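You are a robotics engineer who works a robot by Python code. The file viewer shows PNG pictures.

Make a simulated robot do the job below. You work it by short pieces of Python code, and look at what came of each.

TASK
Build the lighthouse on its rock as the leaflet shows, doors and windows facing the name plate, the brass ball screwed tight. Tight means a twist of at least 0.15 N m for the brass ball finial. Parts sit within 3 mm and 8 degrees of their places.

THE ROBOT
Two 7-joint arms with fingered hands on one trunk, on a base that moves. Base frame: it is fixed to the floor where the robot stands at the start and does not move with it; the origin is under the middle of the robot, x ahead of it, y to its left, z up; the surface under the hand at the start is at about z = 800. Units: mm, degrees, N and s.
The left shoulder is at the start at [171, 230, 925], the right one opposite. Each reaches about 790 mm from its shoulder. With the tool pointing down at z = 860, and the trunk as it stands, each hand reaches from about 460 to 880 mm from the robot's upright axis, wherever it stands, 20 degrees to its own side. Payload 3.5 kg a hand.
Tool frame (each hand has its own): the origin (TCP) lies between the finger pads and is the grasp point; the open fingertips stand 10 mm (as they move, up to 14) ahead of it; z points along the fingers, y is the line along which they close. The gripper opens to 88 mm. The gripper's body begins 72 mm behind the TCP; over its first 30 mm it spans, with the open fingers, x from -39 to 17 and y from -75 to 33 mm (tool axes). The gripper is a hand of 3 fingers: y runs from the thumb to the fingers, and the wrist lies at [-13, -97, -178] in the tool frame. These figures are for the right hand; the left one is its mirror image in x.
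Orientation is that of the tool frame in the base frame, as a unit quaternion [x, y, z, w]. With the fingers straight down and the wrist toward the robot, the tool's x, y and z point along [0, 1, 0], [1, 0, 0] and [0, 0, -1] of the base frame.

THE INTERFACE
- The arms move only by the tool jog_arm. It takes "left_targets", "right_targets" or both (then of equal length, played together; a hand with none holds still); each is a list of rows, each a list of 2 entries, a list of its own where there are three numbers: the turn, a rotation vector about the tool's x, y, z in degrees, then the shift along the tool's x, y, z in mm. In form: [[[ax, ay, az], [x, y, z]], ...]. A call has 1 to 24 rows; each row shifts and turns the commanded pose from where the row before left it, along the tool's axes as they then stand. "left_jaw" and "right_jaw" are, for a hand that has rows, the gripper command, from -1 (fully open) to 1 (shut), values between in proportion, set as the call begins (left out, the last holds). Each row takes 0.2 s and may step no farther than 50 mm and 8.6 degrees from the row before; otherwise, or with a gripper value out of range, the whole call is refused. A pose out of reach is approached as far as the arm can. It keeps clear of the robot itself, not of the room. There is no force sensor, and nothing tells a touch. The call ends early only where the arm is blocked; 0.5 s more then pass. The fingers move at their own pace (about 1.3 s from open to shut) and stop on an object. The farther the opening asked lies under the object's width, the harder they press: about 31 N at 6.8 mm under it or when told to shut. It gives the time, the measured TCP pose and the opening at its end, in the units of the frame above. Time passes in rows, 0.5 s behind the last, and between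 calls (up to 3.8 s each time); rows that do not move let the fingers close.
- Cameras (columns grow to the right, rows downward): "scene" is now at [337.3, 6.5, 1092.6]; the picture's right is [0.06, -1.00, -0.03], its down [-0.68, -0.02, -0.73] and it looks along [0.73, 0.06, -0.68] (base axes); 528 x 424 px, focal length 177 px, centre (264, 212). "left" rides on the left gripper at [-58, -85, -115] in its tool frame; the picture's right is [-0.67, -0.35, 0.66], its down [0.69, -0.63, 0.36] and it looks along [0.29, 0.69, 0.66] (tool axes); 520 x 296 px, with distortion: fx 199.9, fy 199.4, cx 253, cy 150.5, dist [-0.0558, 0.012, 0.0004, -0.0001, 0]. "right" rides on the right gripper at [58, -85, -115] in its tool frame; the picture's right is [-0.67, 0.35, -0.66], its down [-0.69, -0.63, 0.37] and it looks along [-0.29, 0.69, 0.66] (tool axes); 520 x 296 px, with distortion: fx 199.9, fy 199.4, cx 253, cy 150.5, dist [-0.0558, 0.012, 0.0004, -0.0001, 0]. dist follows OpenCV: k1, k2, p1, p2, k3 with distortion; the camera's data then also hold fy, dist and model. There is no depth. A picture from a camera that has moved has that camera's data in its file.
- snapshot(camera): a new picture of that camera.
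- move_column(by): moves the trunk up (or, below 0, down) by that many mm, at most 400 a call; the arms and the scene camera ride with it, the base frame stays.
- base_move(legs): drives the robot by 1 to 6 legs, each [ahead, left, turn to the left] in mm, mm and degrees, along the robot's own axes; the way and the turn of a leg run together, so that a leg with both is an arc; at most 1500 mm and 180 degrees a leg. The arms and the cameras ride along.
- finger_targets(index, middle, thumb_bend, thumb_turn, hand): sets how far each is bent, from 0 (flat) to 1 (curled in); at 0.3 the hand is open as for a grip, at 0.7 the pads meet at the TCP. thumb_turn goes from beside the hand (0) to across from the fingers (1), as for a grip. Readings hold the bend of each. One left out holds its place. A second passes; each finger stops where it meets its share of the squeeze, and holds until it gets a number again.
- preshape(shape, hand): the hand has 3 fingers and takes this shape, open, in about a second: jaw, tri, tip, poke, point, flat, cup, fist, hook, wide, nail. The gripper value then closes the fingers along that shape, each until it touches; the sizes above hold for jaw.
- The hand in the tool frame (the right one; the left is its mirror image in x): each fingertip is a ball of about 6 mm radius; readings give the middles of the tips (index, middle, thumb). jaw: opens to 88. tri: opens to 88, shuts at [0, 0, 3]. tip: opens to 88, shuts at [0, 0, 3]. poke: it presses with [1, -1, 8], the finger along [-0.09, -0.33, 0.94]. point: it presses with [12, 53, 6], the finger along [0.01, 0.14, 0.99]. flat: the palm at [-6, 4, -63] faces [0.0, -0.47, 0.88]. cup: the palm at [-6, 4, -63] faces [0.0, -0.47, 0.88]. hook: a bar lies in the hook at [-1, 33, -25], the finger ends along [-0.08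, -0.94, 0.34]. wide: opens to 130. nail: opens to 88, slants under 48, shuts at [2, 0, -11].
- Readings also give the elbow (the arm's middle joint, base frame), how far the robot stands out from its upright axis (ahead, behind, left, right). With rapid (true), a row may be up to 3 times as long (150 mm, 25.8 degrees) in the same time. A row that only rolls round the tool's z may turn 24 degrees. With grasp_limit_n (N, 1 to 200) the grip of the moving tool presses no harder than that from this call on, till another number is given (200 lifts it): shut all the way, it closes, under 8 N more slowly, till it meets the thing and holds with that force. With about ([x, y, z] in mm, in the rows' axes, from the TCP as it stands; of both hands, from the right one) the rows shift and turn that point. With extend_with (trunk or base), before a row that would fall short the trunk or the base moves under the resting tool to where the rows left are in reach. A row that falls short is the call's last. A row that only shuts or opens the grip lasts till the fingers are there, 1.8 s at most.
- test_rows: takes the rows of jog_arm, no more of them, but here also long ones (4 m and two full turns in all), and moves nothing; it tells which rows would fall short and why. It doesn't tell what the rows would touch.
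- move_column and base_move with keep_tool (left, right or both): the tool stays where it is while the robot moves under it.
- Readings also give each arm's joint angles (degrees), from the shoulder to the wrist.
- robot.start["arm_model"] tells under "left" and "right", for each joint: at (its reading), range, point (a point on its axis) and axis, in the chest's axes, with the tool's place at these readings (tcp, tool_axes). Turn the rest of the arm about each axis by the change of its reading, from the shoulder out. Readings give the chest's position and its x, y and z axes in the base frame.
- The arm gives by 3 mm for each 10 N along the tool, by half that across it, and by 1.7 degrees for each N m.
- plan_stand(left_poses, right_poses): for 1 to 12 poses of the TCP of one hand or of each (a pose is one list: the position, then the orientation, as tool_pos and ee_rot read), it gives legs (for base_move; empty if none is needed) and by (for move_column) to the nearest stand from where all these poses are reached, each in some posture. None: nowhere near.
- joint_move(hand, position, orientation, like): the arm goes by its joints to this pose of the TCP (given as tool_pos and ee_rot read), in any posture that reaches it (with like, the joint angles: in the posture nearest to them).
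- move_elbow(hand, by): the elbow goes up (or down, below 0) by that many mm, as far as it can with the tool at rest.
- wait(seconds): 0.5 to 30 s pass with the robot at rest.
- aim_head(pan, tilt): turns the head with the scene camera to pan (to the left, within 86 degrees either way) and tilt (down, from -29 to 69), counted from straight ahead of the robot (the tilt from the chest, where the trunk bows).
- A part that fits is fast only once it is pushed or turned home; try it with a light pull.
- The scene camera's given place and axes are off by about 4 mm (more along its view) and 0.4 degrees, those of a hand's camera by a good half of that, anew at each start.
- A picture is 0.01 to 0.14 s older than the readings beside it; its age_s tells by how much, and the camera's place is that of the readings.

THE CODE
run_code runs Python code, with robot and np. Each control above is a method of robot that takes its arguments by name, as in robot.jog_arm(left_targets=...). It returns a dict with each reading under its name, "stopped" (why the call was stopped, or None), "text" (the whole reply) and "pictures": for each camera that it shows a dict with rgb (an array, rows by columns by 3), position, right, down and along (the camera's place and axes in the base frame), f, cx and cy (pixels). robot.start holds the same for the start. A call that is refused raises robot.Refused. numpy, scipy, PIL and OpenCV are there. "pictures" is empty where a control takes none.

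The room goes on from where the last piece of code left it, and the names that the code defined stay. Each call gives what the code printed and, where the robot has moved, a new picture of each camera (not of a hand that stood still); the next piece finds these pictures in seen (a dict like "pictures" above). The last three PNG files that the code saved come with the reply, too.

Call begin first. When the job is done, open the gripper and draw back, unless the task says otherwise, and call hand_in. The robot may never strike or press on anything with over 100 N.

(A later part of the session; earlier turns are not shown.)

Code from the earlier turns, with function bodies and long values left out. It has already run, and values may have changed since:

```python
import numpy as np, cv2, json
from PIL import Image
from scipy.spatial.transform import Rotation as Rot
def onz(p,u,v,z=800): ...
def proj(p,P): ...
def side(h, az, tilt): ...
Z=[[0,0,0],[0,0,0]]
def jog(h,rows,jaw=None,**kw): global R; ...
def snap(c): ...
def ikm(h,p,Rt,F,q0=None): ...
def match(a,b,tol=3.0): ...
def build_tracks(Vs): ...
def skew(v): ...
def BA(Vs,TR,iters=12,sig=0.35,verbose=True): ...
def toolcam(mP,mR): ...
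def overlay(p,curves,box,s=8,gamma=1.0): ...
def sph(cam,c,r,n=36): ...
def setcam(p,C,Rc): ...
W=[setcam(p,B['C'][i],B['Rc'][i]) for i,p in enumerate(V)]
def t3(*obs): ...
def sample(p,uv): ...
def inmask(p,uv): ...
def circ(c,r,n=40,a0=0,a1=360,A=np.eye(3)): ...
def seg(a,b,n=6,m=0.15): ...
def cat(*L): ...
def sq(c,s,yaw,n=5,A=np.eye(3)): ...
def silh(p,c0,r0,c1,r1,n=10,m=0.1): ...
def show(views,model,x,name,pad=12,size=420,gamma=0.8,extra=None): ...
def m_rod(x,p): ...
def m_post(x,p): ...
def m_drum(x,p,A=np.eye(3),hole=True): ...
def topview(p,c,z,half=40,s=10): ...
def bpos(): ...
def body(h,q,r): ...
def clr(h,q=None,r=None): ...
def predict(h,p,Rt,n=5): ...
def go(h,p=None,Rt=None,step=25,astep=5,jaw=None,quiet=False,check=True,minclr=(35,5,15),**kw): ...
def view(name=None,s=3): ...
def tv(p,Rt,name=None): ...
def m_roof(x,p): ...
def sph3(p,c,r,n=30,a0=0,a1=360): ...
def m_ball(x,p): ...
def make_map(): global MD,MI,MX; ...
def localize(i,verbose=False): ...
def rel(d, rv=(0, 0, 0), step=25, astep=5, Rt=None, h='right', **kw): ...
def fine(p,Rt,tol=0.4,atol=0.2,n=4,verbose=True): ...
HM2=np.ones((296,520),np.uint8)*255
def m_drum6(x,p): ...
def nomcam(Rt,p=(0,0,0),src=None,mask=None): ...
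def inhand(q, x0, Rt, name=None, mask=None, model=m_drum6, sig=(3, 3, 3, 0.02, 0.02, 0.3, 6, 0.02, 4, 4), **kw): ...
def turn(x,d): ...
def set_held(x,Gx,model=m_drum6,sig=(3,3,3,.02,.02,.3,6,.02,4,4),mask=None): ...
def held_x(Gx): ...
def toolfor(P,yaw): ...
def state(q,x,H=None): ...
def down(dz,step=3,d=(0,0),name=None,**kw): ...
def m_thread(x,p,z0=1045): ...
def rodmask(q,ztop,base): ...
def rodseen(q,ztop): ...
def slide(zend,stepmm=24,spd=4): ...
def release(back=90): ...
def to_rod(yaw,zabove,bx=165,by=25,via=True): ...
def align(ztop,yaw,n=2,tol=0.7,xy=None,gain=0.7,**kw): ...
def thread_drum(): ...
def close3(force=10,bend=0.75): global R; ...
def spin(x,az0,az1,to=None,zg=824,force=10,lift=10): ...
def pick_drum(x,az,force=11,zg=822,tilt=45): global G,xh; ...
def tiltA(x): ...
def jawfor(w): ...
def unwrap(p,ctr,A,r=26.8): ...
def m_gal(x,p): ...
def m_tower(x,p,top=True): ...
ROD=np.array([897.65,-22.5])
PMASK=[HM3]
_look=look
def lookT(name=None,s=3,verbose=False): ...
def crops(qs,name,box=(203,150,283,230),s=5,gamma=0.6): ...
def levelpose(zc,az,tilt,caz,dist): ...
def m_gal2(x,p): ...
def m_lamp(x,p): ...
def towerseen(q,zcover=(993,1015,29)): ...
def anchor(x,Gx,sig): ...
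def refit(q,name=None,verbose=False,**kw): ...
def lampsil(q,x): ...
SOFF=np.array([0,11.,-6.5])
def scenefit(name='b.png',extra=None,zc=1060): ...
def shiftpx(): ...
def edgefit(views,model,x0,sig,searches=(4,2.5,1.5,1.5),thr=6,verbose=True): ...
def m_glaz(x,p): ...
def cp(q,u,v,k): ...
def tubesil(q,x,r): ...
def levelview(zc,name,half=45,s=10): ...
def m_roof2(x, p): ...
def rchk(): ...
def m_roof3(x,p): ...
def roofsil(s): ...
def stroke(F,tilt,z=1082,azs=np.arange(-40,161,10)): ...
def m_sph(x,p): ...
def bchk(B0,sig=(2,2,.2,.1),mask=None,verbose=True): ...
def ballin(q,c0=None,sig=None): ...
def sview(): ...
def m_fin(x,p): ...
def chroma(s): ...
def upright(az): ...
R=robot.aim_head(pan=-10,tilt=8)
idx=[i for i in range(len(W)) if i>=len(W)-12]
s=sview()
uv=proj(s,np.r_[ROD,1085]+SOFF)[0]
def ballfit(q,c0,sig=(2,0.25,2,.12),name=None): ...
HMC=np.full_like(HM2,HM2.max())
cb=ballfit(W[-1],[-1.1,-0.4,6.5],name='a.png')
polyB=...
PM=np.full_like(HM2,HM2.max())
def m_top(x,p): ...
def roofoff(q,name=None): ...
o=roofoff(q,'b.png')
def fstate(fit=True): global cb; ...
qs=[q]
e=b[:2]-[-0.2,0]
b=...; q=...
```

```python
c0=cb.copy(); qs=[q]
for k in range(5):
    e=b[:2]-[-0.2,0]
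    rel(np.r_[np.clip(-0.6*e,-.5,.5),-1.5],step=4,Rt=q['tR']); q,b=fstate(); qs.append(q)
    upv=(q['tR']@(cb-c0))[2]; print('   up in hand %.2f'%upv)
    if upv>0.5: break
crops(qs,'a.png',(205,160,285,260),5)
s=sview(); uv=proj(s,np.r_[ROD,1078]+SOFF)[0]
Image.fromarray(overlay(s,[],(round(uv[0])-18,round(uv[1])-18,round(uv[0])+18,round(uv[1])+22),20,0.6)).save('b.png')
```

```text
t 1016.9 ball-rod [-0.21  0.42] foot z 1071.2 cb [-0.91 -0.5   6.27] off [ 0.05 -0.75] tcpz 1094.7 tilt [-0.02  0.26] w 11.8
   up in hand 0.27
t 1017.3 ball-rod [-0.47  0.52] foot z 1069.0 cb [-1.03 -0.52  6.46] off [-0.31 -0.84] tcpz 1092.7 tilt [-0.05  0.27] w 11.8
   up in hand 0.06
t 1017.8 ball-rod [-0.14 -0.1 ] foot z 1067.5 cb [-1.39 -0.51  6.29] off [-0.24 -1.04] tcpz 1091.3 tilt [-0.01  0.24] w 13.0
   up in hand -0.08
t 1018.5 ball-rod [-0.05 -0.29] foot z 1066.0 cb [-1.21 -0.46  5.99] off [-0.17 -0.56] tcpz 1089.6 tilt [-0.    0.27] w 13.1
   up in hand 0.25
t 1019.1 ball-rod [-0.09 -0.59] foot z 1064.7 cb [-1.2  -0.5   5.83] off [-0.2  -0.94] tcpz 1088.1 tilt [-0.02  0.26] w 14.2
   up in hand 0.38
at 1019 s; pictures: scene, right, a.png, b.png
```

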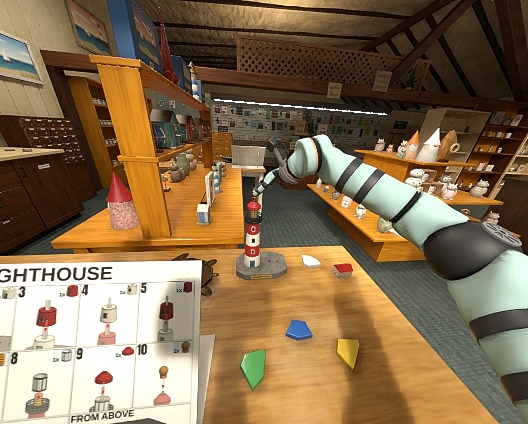

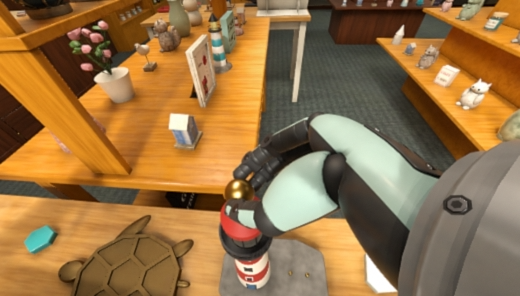

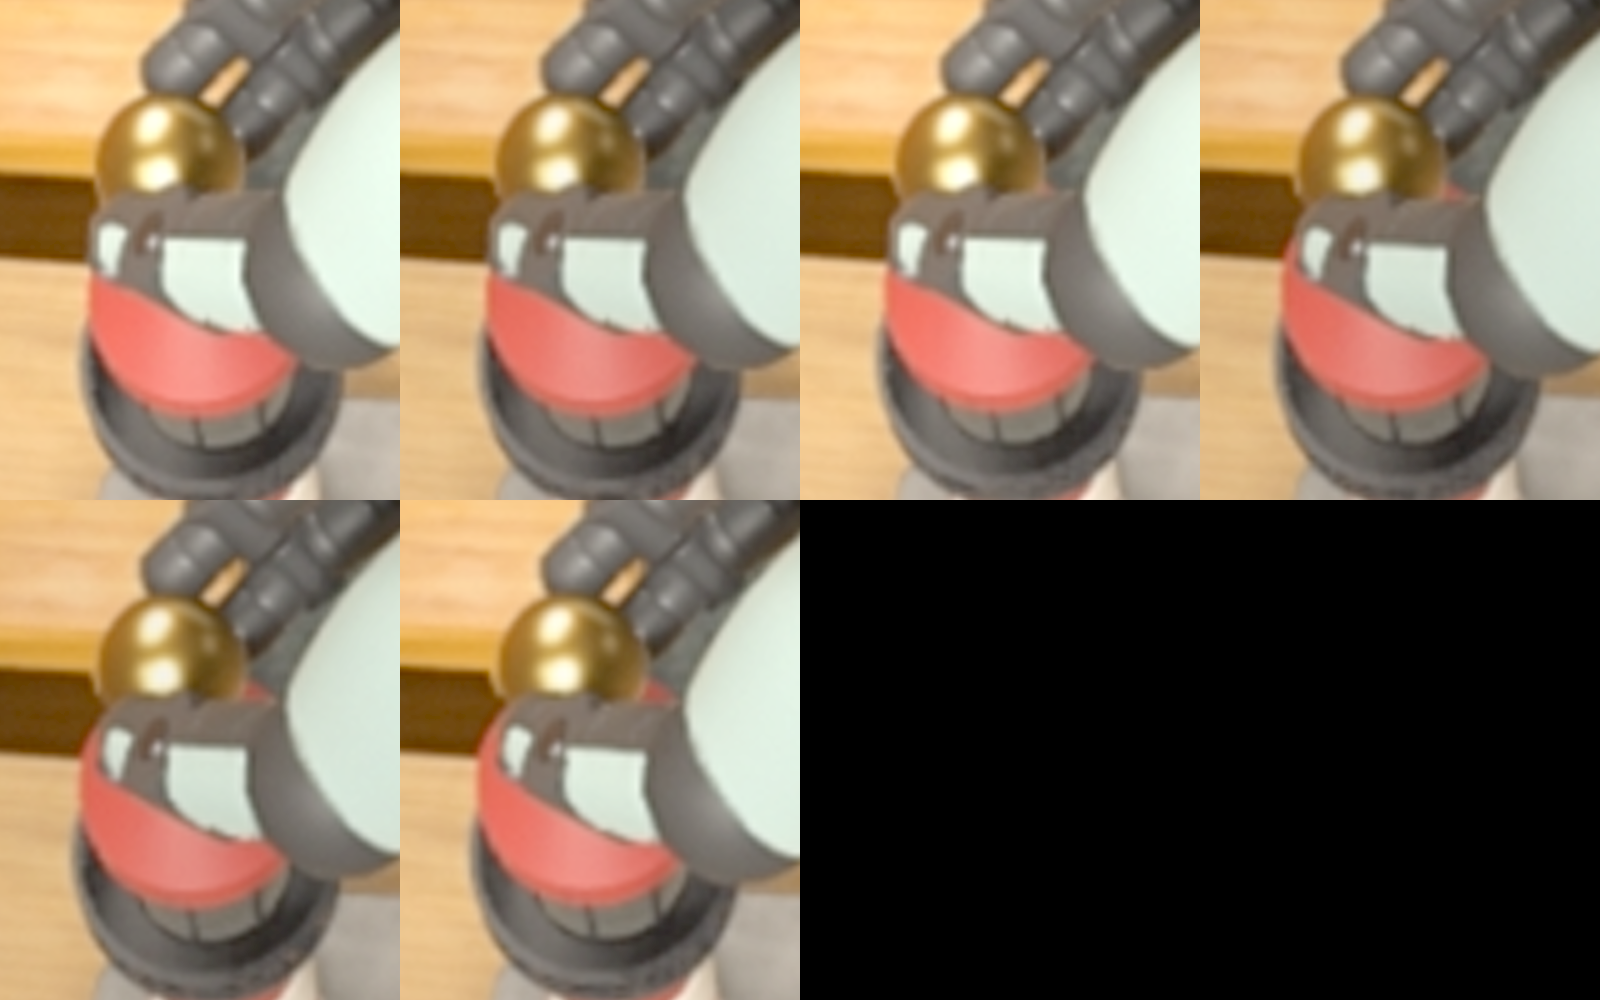

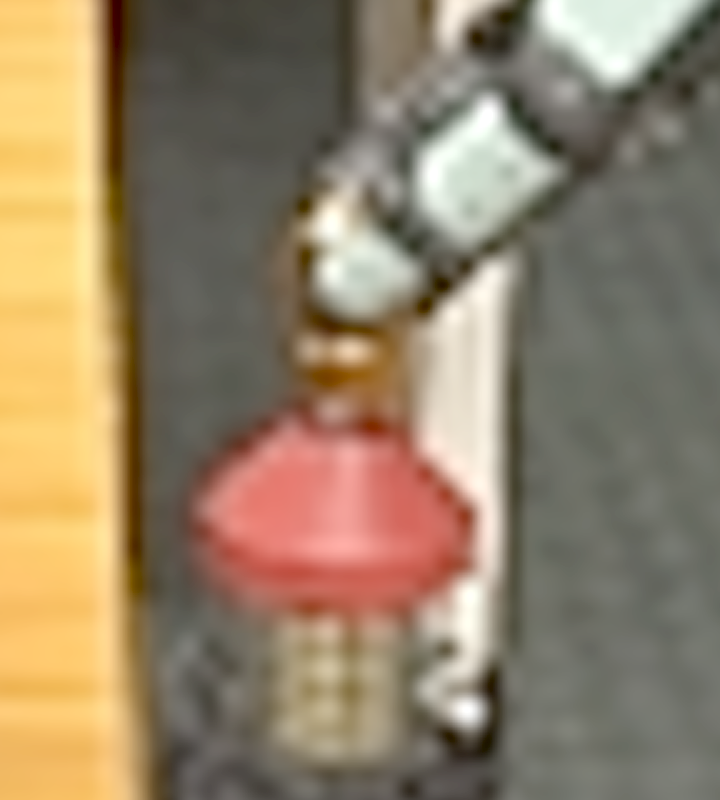

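```python
qs=[q]
for k in range(3):
    e=b[:2]-[-0.2,0]
    rel(np.r_[np.clip(-0.4*e,-.3,.3),-1.1],step=4,Rt=q['tR']); q,b=fstate(); qs.append(q)
    upv=(q['tR']@(cb-c0))[2]; print('   up in hand %.2f'%upv,R['right_fingertips'])
    if upv>1.0: break
crops(qs,'a.png',(205,160,285,260),5)
```

```text
t 1019.5 ball-rod [ 0.39 -0.29] foot z 1063.7 cb [-1.28 -0.52  6.2 ] off [-0.2  -0.26] tcpz 1087.4 tilt [0.   0.26] w 14.3
   up in hand 0.06 [[7.4, 12.0, 3.3], [-8.6, 11.6, 4.1], [0.2, -14.2, 1.7]]
t 1020.2 ball-rod [0.21 0.16] foot z 1063.4 cb [-0.92 -0.51  6.25] off [ 0.18 -0.44] tcpz 1086.9 tilt [0.   0.25] w 14.2
   up in hand 0.28 [[7.4, 12.0, 3.3], [-7.9, 13.1, 4.0], [0.2, -14.2, 1.7]]
t 1020.5 ball-rod [-0.05  0.06] foot z 1063.6 cb [-0.66 -0.51  6.01] off [ 0.26 -0.31] tcpz 1086.7 tilt [-0.02  0.23] w 14.3
   up in hand 0.63 [[7.4, 12.0, 3.3], [-7.9, 13.1, 4.0], [0.2, -14.2, 1.7]]
at 1021 s; pictures: scene, a.png
```

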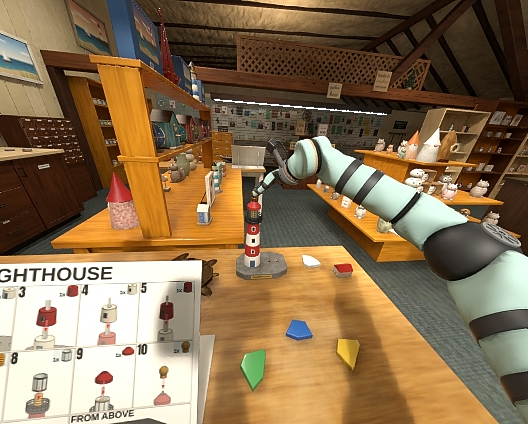

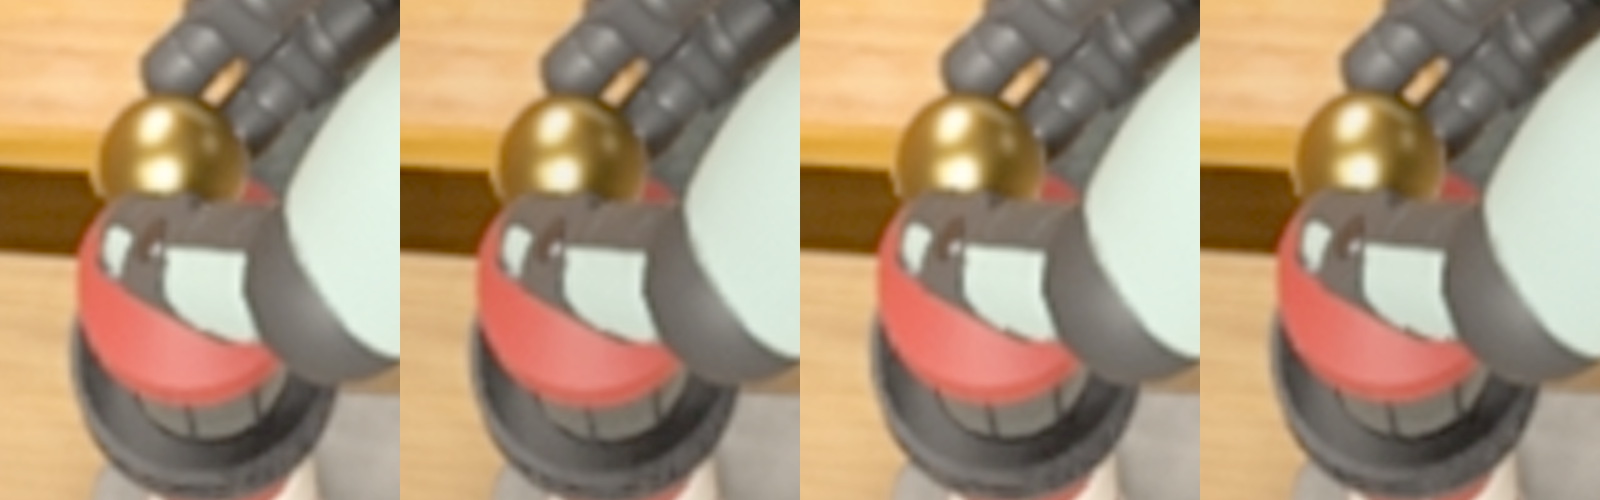

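```python
def turnv(deg,c,Rt,dz=0,step=6,**kw):
    n=int(np.ceil(abs(deg)/step)); v=Rt.T@[0,0,1.]
    return jog('right',[[(v*deg/n).tolist(),(v*dz/n).tolist()]]*n,about=[float(a) for a in c],**kw)
rel([0,0,1.0],Rt=q['tR']); qs=[q]
for k in range(3):
    turnv(-25,cb,q['tR'],dz=-0.1,step=5); q,b=fstate(); qs.append(q); print(R['right_fingertips'],R['stopped'])
crops(qs,'a.png',(190,160,330,296),3)
```

```text
t 1022.4 ball-rod [-0.21  0.37] foot z 1063.5 cb [-0.48 -0.54  7.01] off [-0.06 -0.29] tcpz 1087.1 tilt [-0.05 -0.11] w 13.9
[[8.5, 11.7, 3.9], [-7.9, 13.1, 4.0], [0.2, -14.2, 1.7]] None
t 1023.9 ball-rod [ 0.09 -0.29] foot z 1063.0 cb [-0.24 -0.42  7.44] off [0.19 0.36] tcpz 1086.8 tilt [0.14 0.04] w 15.9
[[7.4, 12.8, 2.7], [-7.9, 10.8, 3.2], [0.2, -14.2, 1.7]] None
t 1025.3 ball-rod [-0.24  0.2 ] foot z 1064.3 cb [ 0.29 -0.39  7.73] off [0.85 0.63] tcpz 1087.9 tilt [ 0.22 -0.08] w 16.4
[[7.4, 12.8, 2.7], [-7.6, 11.8, 3.3], [-0.1, -12.6, 1.3]] None
at 1025 s; pictures: scene, right, a.png
```

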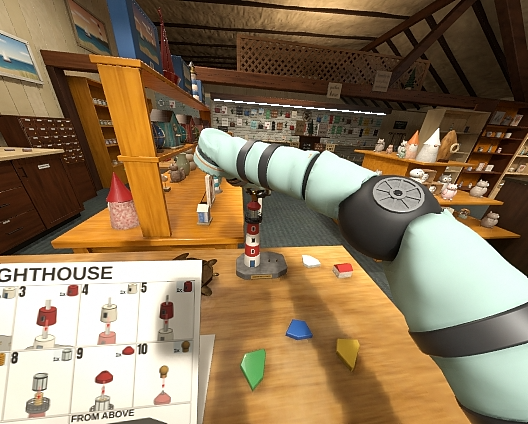

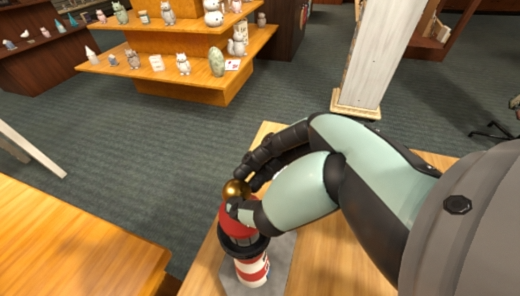

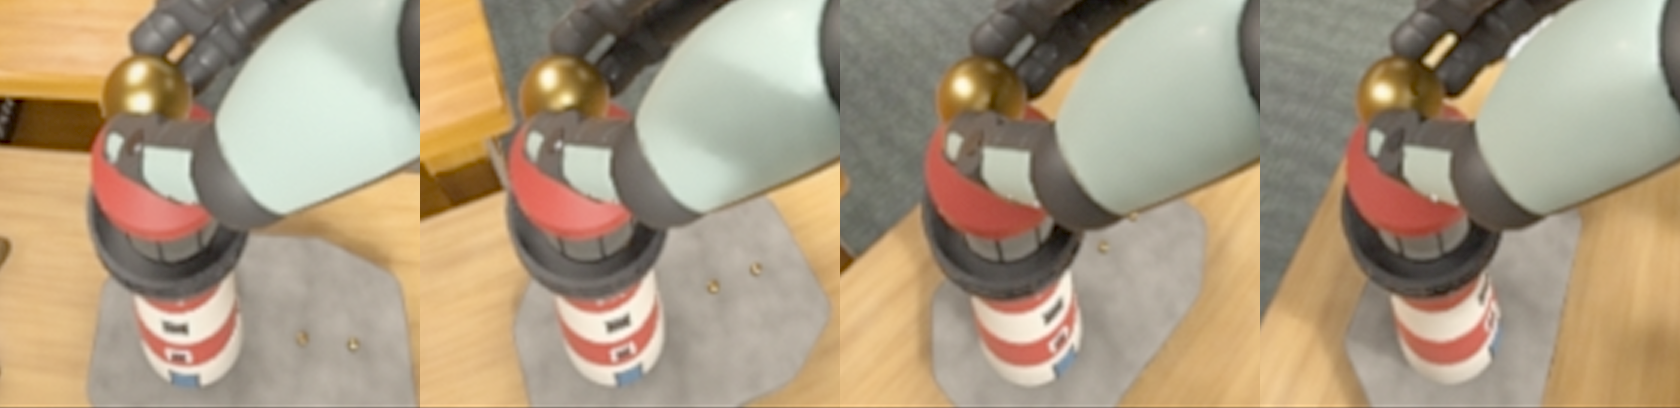

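```python
jog('right',[Z,Z],jaw=jawfor(40)); qa=_look(); print(R['right_gripper_width'])
jog('right',[[[0,0,0],[0,0,-8]]]*6); qb=_look()
crops([q,qa,qb],'b.png',(190,160,300,280),4)
go('right',[800,-50,1130],side('right',30,55),quiet=True)
def levelview2(zc,name,half=22,s=20,zoff=0,caz=-12,dist=175,az=100,tilt=90,move=True):
    p,Rt,uv=levelpose(zc,az,tilt,caz,dist)
    if move:
        go('right',[770,-80,max(1000,p[2]+20)],side('right',60,75),quiet=True)
        go('right',p+[-20,-20,10],Rt,quiet=True); go('right',p,Rt)
    qb=_look(); im=np.mean([snap('right')['rgb'] for _ in range(3)],0).astype(np.uint8); qb['rgb']=im
    Image.fromarray(rect(qb,zc+zoff,half,s)).save(name); return qb
def rect(qb,zc,half=22,s=20,c=None):
    c=ROD if c is None else c
    d=np.r_[c,0]-qb['position']; d[2]=0; d/=np.linalg.norm(d); u=np.array([d[1],-d[0],0])
    g=(np.arange(2*half*s)+0.5)/s-half; U,Zz=np.meshgrid(g,zc-g)
    uv=proj(qb,np.r_[c,0]+U.reshape(-1,1)*u+Zz.reshape(-1,1)*[0,0,1]).reshape(U.shape+(2,)).astype(np.float32)
    o=cv2.remap(qb['rgb'],uv[...,0],uv[...,1],cv2.INTER_CUBIC); o=(255*(o/255.)**0.65).astype(np.uint8)
    for z in range(int(zc-half)//5*5+5,int(zc+half),5):
        y=int((zc+half-z)*s); o[y,:25]=(0,255,0); o[y,-25:]=(0,255,0); cv2.putText(o,str(z),(28,y+4),0,0.45,(0,255,255),1)
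    o[::12,half*s]=(0,255,0); return o
for a in((1061,100,90,-12,195),(1061,100,80,-12,195),(1061,90,75,-12,195),(1061,95,85,-15,195),(1061,100,90,-8,195)):
    p,Rt,uv=levelpose(*a); print(a,p,uv,proj(nomcam(Rt,p,src=W[-1]),np.r_[ROD,1092])[0],ikm('right',p,Rt,R)[1:])
```

```text
39.6
(1061, 100, 90, -12, 195) [796.85 -24.25 948.54] [399.97  66.15] [450.81  37.63] (np.float64(0.02424124382521107), np.float64(28.219608126094727))
(1061, 100, 80, -12, 195) [793.31  -4.16 940.3 ] [418.47  54.14] [472.11  14.56] (np.float64(0.0027165331004874974), np.float64(31.61450804461967))
(1061, 90, 75, -12, 195) [788.14  -8.17 937.55] [391.75  14.58] [438.63 -35.17] (np.float64(0.0015872500078653717), np.float64(35.32810164089426))
(1061, 95, 85, -15, 195) [794.33 -12.02 943.98] [403.89  53.09] [455.2   18.23] (np.float64(0.01657370002565431), np.float64(35.554448111123946))
(1061, 100, 90, -8, 195) [794.49 -37.65 948.54] [391.19  50.54] [440.99  19.74] (np.float64(0.004824277688003382), np.float64(26.680339650481272))
at 1031 s; pictures: scene, right, b.png
```

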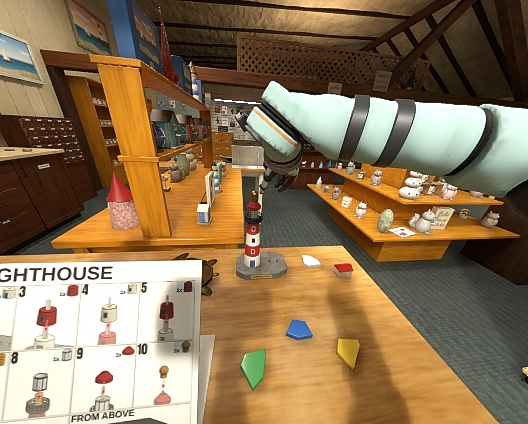

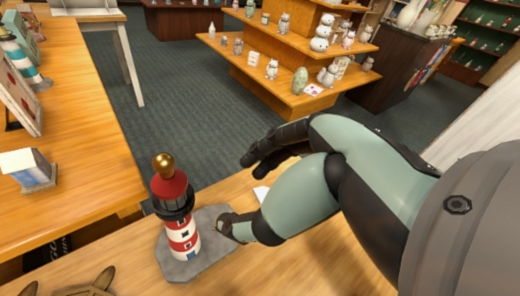

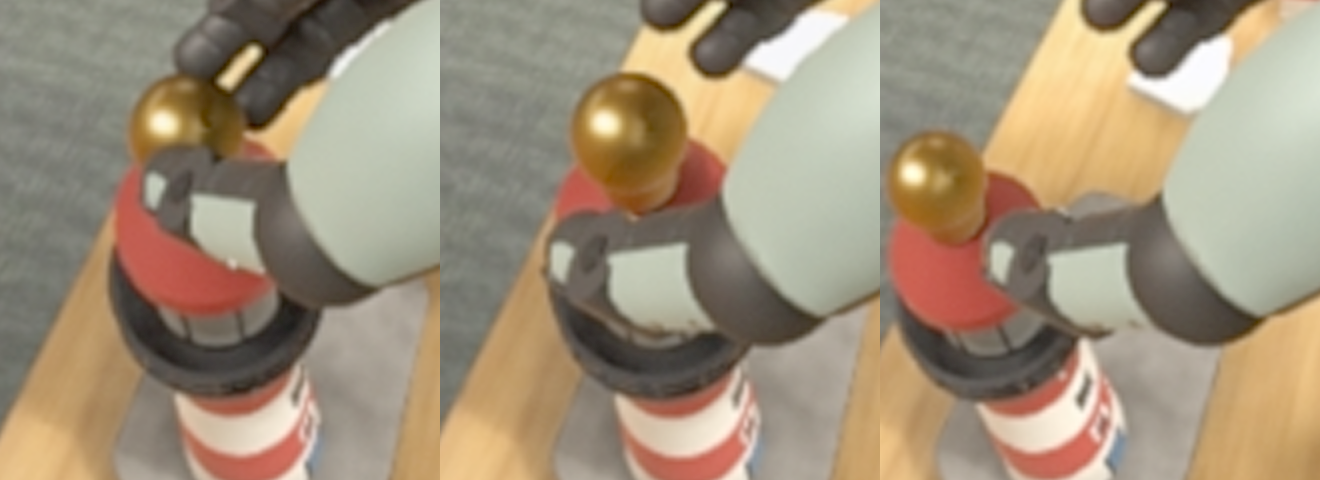

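```python
LV=[levelview2(1061.5,'a.png',half=22,s=20,zoff=11,dist=195)]
```

```text
right at [796.9 -24.1 950.2] err [0.05 0.15 1.16] [0.2, -0.1, 0.1] w 39.6 clr [ 76.  88. 180.] J [124, 57, -94, 93, -118, 70, -140]
at 1037 s; pictures: scene, right, a.png
```

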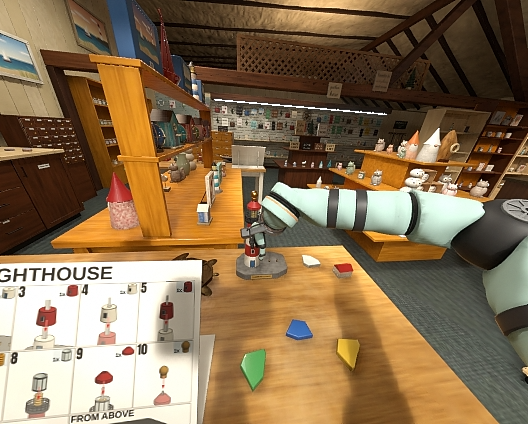

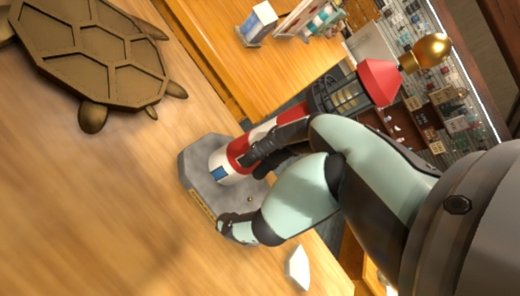

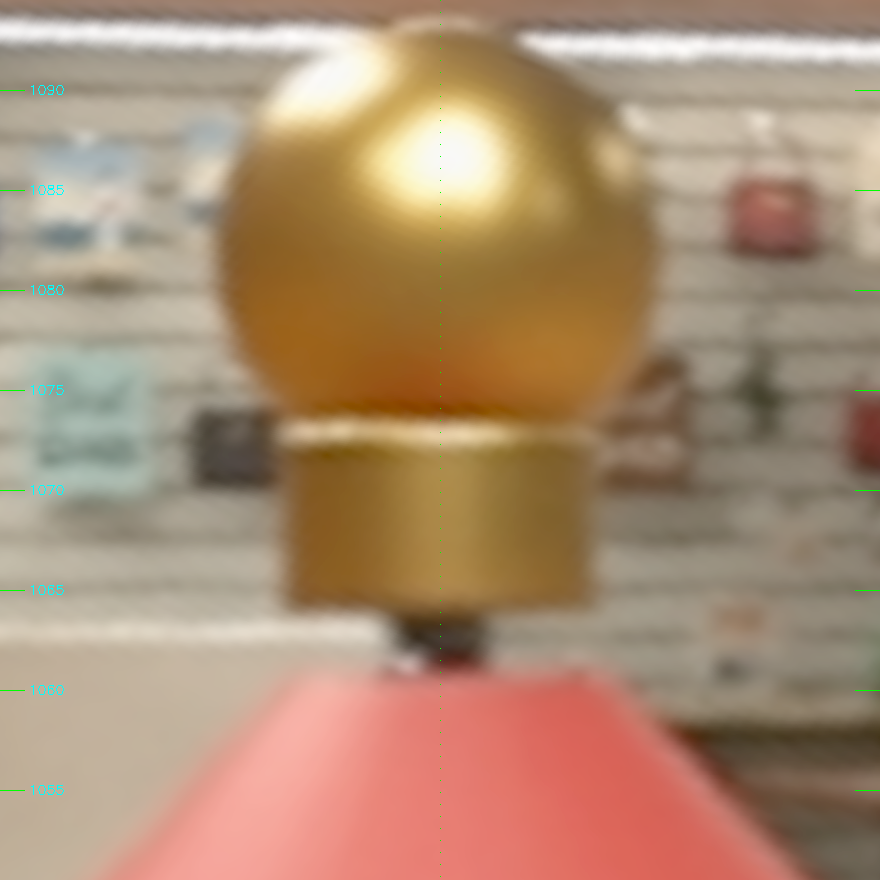

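```python
go('right',[760,-80,1040],side('right',70,75),quiet=True)
go('right',[820,-90,1150],side('right',70,50),quiet=True)
PCs=np.array([-0.2,0.0,2.0]); ZB=1082.2; A0,A1=78,-4
jog('right',[Z],jaw=jawfor(36),grasp_limit_n=200)
G0=side('right',A0,45); p0=np.r_[ROD,ZB]-G0@PCs
go('right',p0-40*G0[:,2],G0,step=20,quiet=True); go('right',p0-12*G0[:,2],G0,step=8,quiet=True); go('right',p0,G0,step=5)
PMo=PM.copy(); cv2.fillPoly(PMo,[np.array([[222,178],[222,200],[262,200],[255,178],[240,170]])],int(PM.max())); cv2.fillPoly(PMo,[np.array([[214,220],[220,208],[232,206],[246,206],[262,203],[290,235],[276,245],[258,244],[243,243],[230,238],[216,230]])],0)
def m_rb(x,p):
    # roof rim + ball on the same upright axis; x: axis xy, roof top z, ball z, ball r
    v=p['position']-np.r_[x[:2],0]; a=np.degrees(np.arctan2(v[1],v[0]))
    return cat(circ([x[0],x[1],x[2]-14.2],20.82,40,a-125,a+125),circ([x[0],x[1],x[2]-21.8],20.82,24,a-75,a+75),sph3(p,[x[0],x[1],x[3]],x[4],40,-135,135))
def openlook(name=None):
    q=_look(); qq=dict(q); qq['mask']=PMo
    x=edgefit([qq],m_rb,np.r_[ROD,1060.4,ZB,11.15],[1,1,.5,1.5,.1],searches=(2,1.5,1),verbose=False)
    d=q['tR'].T@(np.r_[x[:2],x[3]]-q['tp'])-PCs
    if name: show([qq],m_rb,x,name,size=700,pad=14)
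    return q,x,d
q,x,d=openlook('a.png'); print(x[:2]-ROD,x[2:],x[3]-x[2],'d',d)
```

```text
right at [ 898.7  -25.8 1082.7] err [ 1.31 -2.06 -1.06] [0.1, -0.0, -0.0] w 35.7 clr [236.  73. 178.] J [117, 56, -76, 68, -99, 55, -126]
[-0.48 -0.63] [1060.29 1081.59   11.08] 21.300769192978805 d [ 0.96 -1.33  0.25]
at 1044 s; pictures: scene, right, a.png
```

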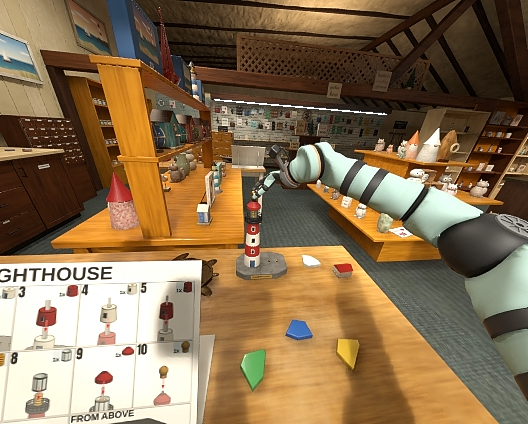

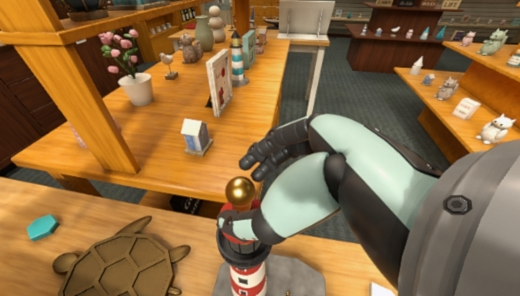

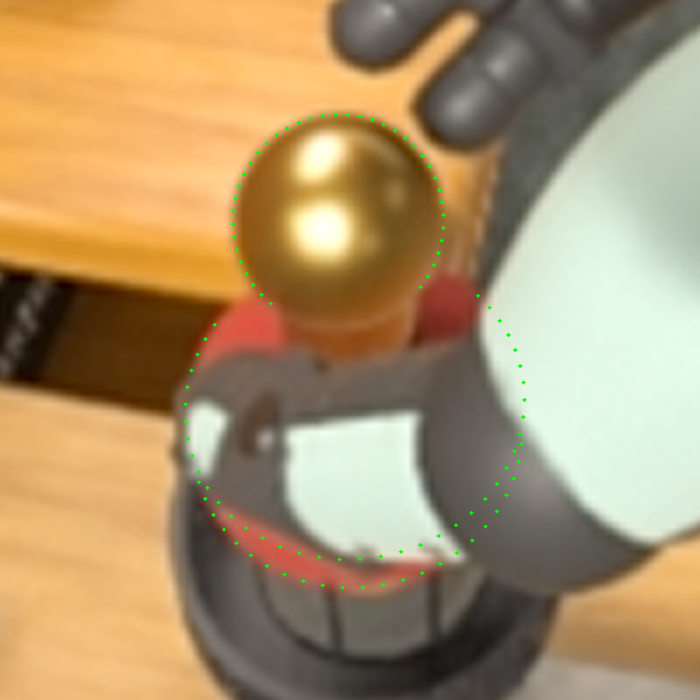

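```python
PINS=np.array([[893.9,-85.1,830],[892.1,-113.1,830]])
def pinsee(q):
    # brass pins on the grey rock: centroid of the yellow spot near each expected place
    out=[]; a=q['rgb'].astype(float); c=np.clip(a[...,0]-a[...,2]-25,0,None)
    for P in PINS:
        u=proj(q,P-[0,0,2])[0]; i,j=np.round(u).astype(int); w=c[max(0,j-5):j+6,i-5:i+6]
        if w.shape!=(11,11) or w.sum()<20: out.append([np.nan]*2); continue
        yy,xx=np.mgrid[j-5:j+6,i-5:i+6]; out.append(onz(q,[(xx*w).sum()/w.sum(),(yy*w).sum()/w.sum()],828)[:2]-P[:2])
    return np.round(np.array(out,float).reshape(2,2),1)
PMASK[0]=PMo
def openlook():
    global ZB
    q=_look(); qq=dict(q); qq['mask']=PMo; o=towerseen(q)
    x=edgefit([qq],lambda x,p:sph3(p,x[:3],x[3],40,-135,135),np.r_[ROD+0.7*o,ZB,11.1],[.35,.35,1.5,.1],searches=(2,1.5,1),verbose=False)
    return q,x,q['tR'].T@(x[:3]-q['tp'])-PCs
LOG=[]
def stroke1(F=9,deg=82,dz=-0.25,back=True):
    global ZB
    q,x,d=openlook()
    for k in range(2):
        if np.linalg.norm(d)<0.9: break
        jog('right',[[[0,0,0],(0.7*d).tolist()]]); q,x,d=openlook()
    pins=pinsee(q); c=PCs+d; ZB=0.5*(ZB+x[2])
    jog('right',[Z,Z],jaw=1,grasp_limit_n=F); jog('right',[Z]); t0=np.array(R['right_fingertips']); w0=R['right_gripper_width']; qc=_look()
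    turnv(-deg,c,q['tR'],dz=dz,step=5.5); t1=np.array(R['right_fingertips']); qe=_look()
    print('ball z %.2f xy %s d %s pins %s w %.1f->%.1f'%(x[2],x[:2]-ROD,d,pins.tolist(),w0,R['right_gripper_width']),'\n   tips',t0.tolist(),'->',t1.tolist(),R['stopped'])
    jog('right',[Z,Z],jaw=jawfor(36)); qo=_look()
    LOG.append(dict(q=q,qc=qc,qe=qe,qo=qo,x=x,F=F))
    if back: turnv(deg,c,q['tR'],step=8)
for k in range(2): stroke1()
crops([l[k] for l in LOG[-2:] for k in('q','qc','qe','qo')],'a.png',(195,156,335,296),3)
```

```text
ball z 1081.76 xy [-0.5  -0.31] d [ 0.02 -0.62  0.56] pins [[nan, nan], [nan, nan]] w 16.6->16.0 
   tips [[8.3, 12.4, 3.3], [-5.9, 11.8, 2.8], [0.0, -14.9, 2.2]] -> [[9.1, 11.9, 3.7], [-6.3, 12.3, 3.5], [0.2, -14.8, 1.6]] None
ball z 1081.60 xy [-0.06 -0.25] d [-0.24  0.53 -0.61] pins [[nan, nan], [nan, nan]] w 16.9->17.6 
   tips [[6.8, 13.5, 3.9], [-7.3, 14.5, 2.9], [0.0, -14.8, 2.2]] -> [[6.7, 12.2, 3.0], [-8.1, 13.7, 3.2], [-0.4, -13.7, 1.4]] None
at 1068 s; pictures: scene, a.png
```

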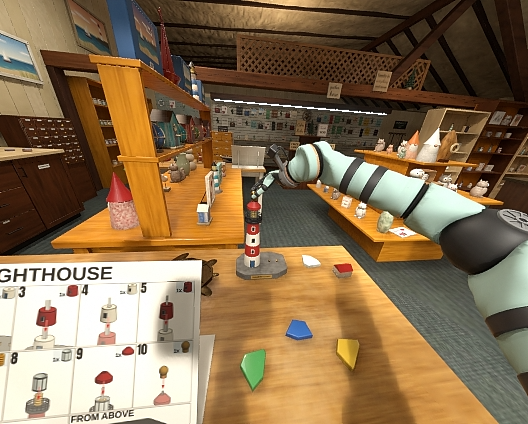

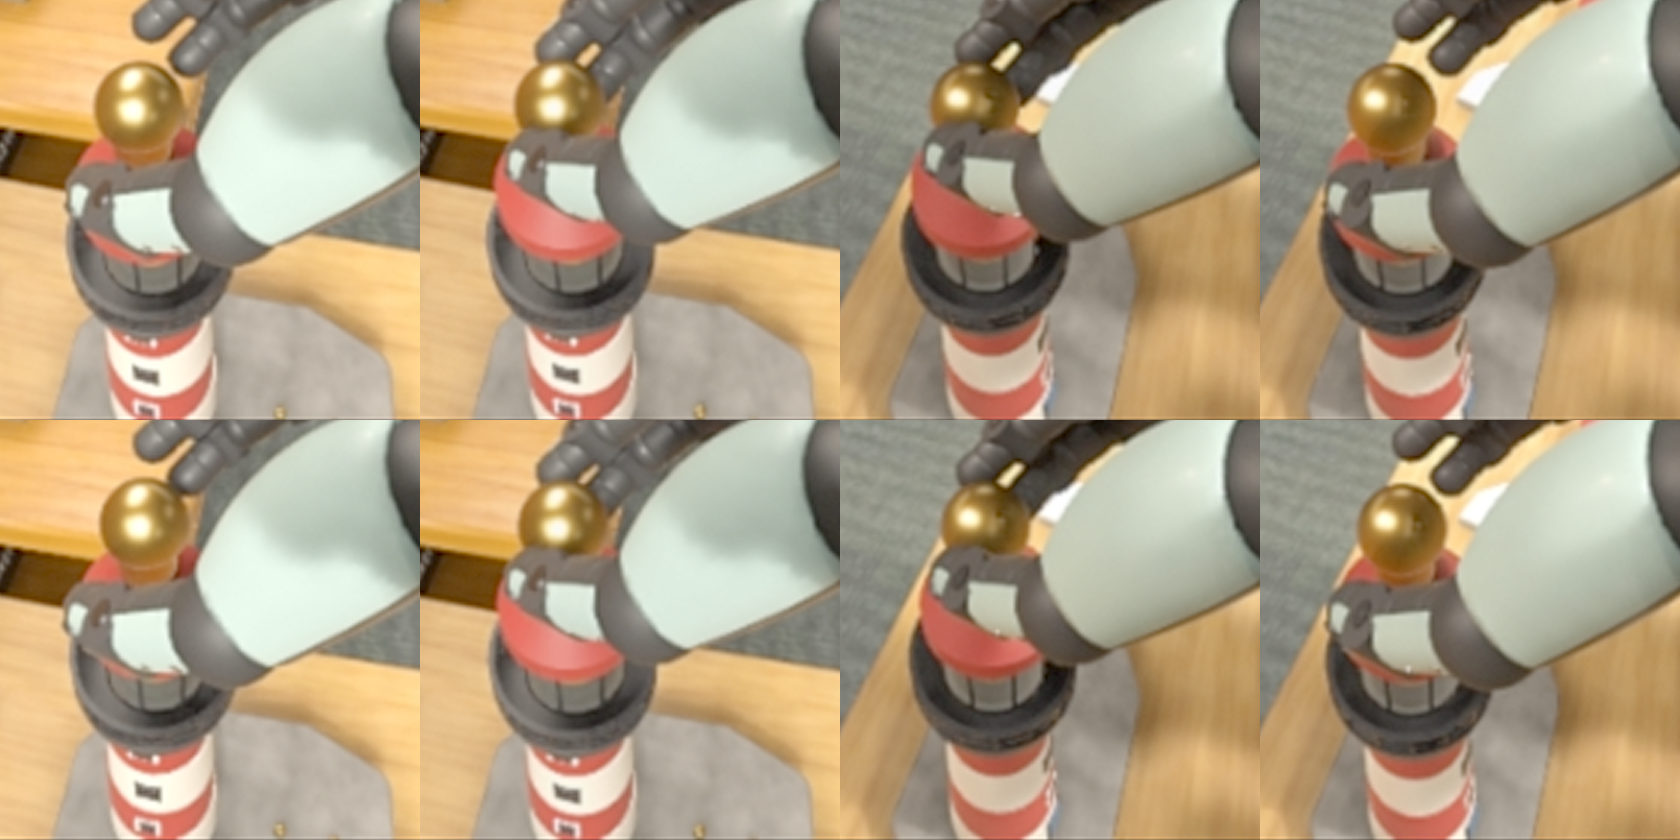

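```python
def rockpic():
    s=snap('scene'); return s
RK=[rockpic()]
for k in range(3): stroke1(); RK.append(rockpic())
def leave():
    jog('right',[[[0,0,0],[0,0,-10]]]*5)
def tolevel(name):
    leave(); go('right',[820,-90,1140],side('right',70,55),quiet=True)
    LV.append(levelview2(1061.5,name,half=22,s=20,zoff=11,dist=195))
def toball():
    go('right',[760,-80,1040],side('right',70,75),quiet=True)
    go('right',[820,-90,1150],side('right',70,50),quiet=True)
    G0=side('right',A0,45); p0=np.r_[ROD,ZB]-G0@PCs
    go('right',p0-40*G0[:,2],G0,step=20,quiet=True); go('right',p0-12*G0[:,2],G0,step=8,quiet=True); go('right',p0,G0,step=5)
tolevel('a.png')
crops(RK,'b.png',(228,185,298,285),5,gamma=0.8)
```

```text
ball z 1082.31 xy [ 0.38 -0.  ] d [ 0.    0.03 -0.18] pins [[nan, nan], [nan, nan]] w 14.5->14.2 
   tips [[7.9, 12.5, 3.8], [-7.3, 11.2, 2.3], [0.4, -14.5, 1.2]] -> [[8.3, 10.6, 3.7], [-7.3, 11.2, 2.3], [1.7, -15.5, 2.2]] None
ball z 1081.12 xy [-0.12 -0.45] d [-0.12  0.12 -0.7 ] pins [[nan, nan], [nan, nan]] w 14.4->15.7 
   tips [[8.0, 13.8, 3.3], [-7.5, 13.2, 4.8], [0.4, -14.6, 2.3]] -> [[6.4, 11.8, 3.5], [-8.6, 11.7, 3.0], [0.4, -14.9, 1.7]] None
ball z 1081.61 xy [ 0.08 -0.25] d [0.33 0.58 0.1 ] pins [[nan, nan], [nan, nan]] w 12.6->12.6 
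   tips [[7.9, 13.0, 3.1], [-7.1, 13.1, 3.4], [0.3, -14.2, 3.0]] -> [[8.1, 13.2, 4.5], [-7.6, 13.2, 2.9], [1.8, -14.3, 2.9]] None
right at [796.1 -24.3 947.9] err [-0.75 -0.05 -1.14] [0.1, 0.2, -0.2] w 34.0 clr [ 74.  91. 181.] J [130, 56, -102, 93, -113, 65, -138]
at 1109 s; pictures: scene, right, a.png, b.png
```

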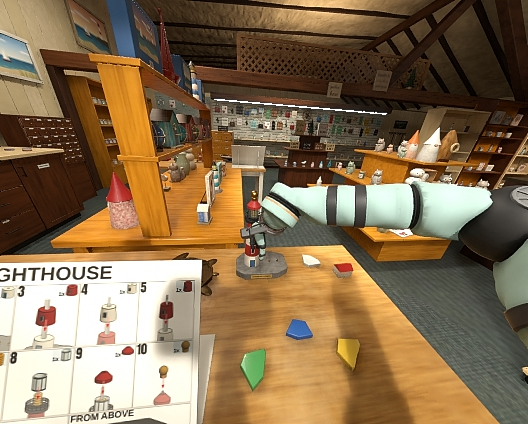

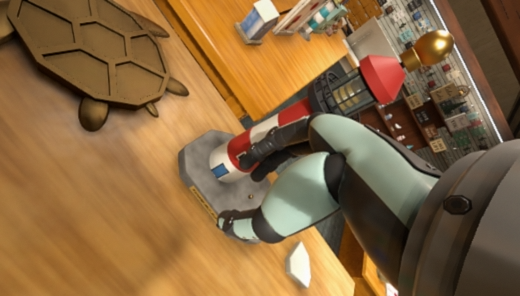

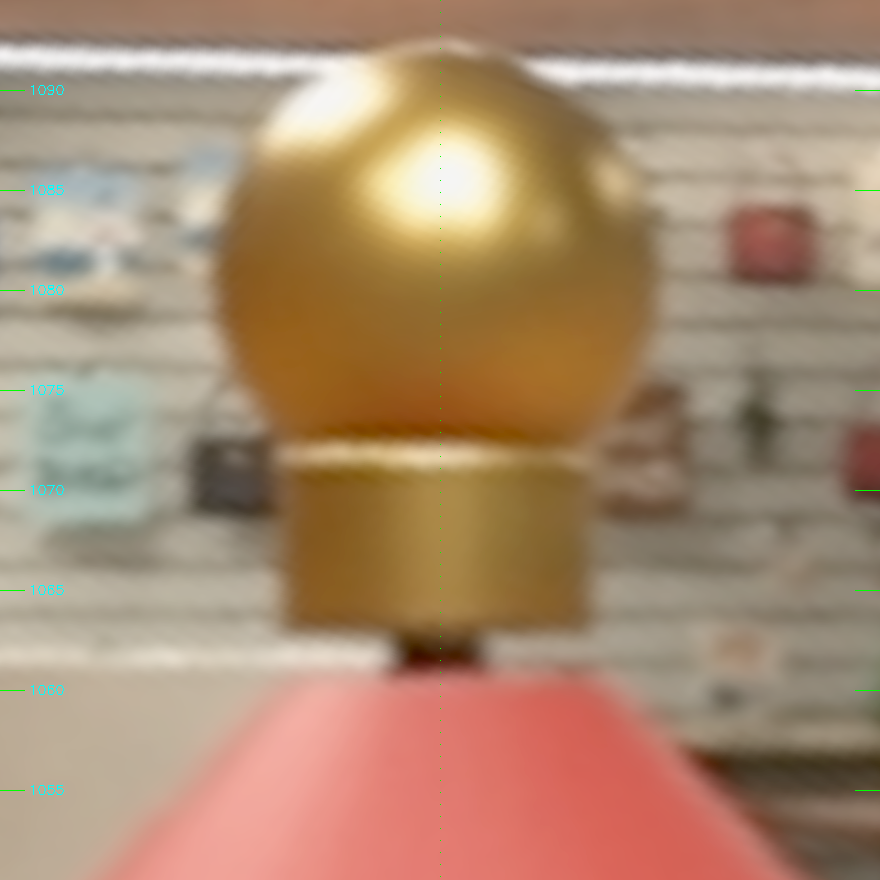

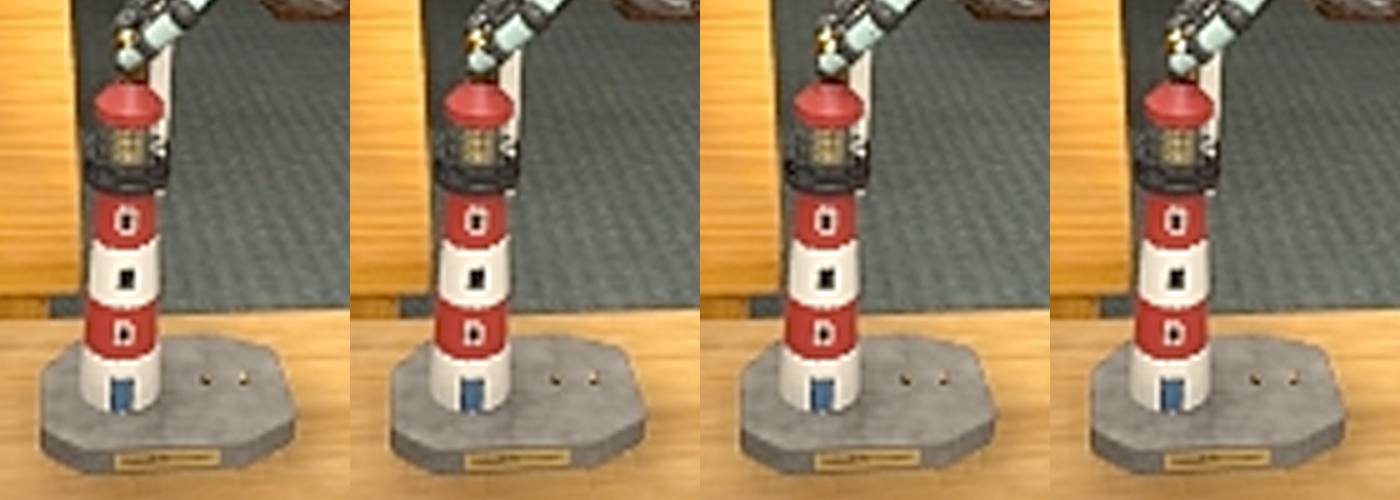

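```python
ZB=1081.0
toball()
for k in range(7):
    stroke1(); RK.append(rockpic())
tolevel('a.png')
crops(RK[-4:],'b.png',(228,185,298,285),5,gamma=0.8)
```

```text
right at [ 897.   -23.4 1081.9] err [-0.39  0.34 -0.66] [-0.1, -0.4, 0.2] w 34.0 clr [232.  70. 180.] J [121, 57, -84, 68, -93, 50, -125]
ball z 1080.59 xy [-0.48 -0.15] d [ 0.57 -0.24  0.11] pins [[nan, nan], [nan, nan]] w 14.1->14.0 
   tips [[7.7, 12.9, 3.9], [-7.3, 12.9, 3.3], [-1.6, -15.2, 4.0]] -> [[7.7, 12.9, 3.9], [-7.0, 13.0, 3.7], [0.8, -13.7, 2.1]] None
ball z 1080.48 xy [-0.15 -0.11] d [ 0.19 -0.42  0.53] pins [[nan, nan], [nan, nan]] w 15.1->12.8 
   tips [[8.1, 11.7, 3.7], [-8.1, 13.0, 2.9], [0.4, -14.8, 2.4]] -> [[7.8, 11.0, 5.6], [-8.1, 13.0, 2.9], [0.4, -14.8, 2.4]] None
ball z 1080.31 xy [-0.17 -0.35] d [-0.11 -0.06  0.6 ] pins [[nan, nan], [nan, nan]] w 16.2->15.6 
   tips [[7.4, 13.6, 3.4], [-8.2, 12.8, 3.2], [0.2, -14.9, 1.6]] -> [[7.9, 13.2, 3.5], [-8.1, 14.2, 2.7], [1.1, -14.4, 1.9]] None
ball z 1080.32 xy [-0.03 -0.49] d [-0.03 -0.89  0.04] pins [[nan, nan], [nan, nan]] w 15.2->14.4 
   tips [[8.0, 11.7, 3.5], [-6.8, 13.5, 4.3], [0.0, -15.0, 1.8]] -> [[7.1, 11.4, 3.1], [-6.8, 13.5, 4.3], [2.6, -14.3, 1.8]] None
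ball z 1079.74 xy [-0.12 -0.25] d [-0.55 -0.14  0.4 ] pins [[nan, nan], [nan, nan]] w 12.4->14.8 
   tips [[7.2, 12.5, 3.2], [-8.2, 13.3, 4.3], [0.1, -15.3, 2.7]] -> [[8.9, 13.4, 3.4], [-6.9, 13.2, 4.4], [-1.5, -15.5, 1.7]] None
ball z 1079.62 xy [-0.31 -0.33] d [ 0.23 -0.01  0.19] pins [[nan, nan], [nan, nan]] w 16.9->14.2 
   tips [[6.7, 14.1, 3.2], [-7.1, 13.0, 2.0], [-0.1, -14.6, 2.4]] -> [[7.8, 13.8, 3.3], [-6.7, 12.7, 3.7], [-0.9, -15.8, 3.3]] None
ball z 1079.34 xy [-0.49 -0.26] d [-0.17  0.23  0.16] pins [[nan, nan], [nan, nan]] w 13.5->14.0 
   tips [[6.3, 14.1, 3.5], [-6.8, 14.0, 3.6], [-0.2, -14.7, 2.8]] -> [[8.1, 13.0, 3.3], [-7.7, 12.8, 3.6], [-0.2, -14.7, 2.8]] None
right at [794.8 -23.  948.3] err [-2.05  1.25 -0.74] [-0.1, -0.2, 0.3] w 35.3 clr [ 71.  91. 184.] J [137, 54, -113, 94, -105, 56, -134]
at 1204 s; pictures: scene, a.png, b.png
```

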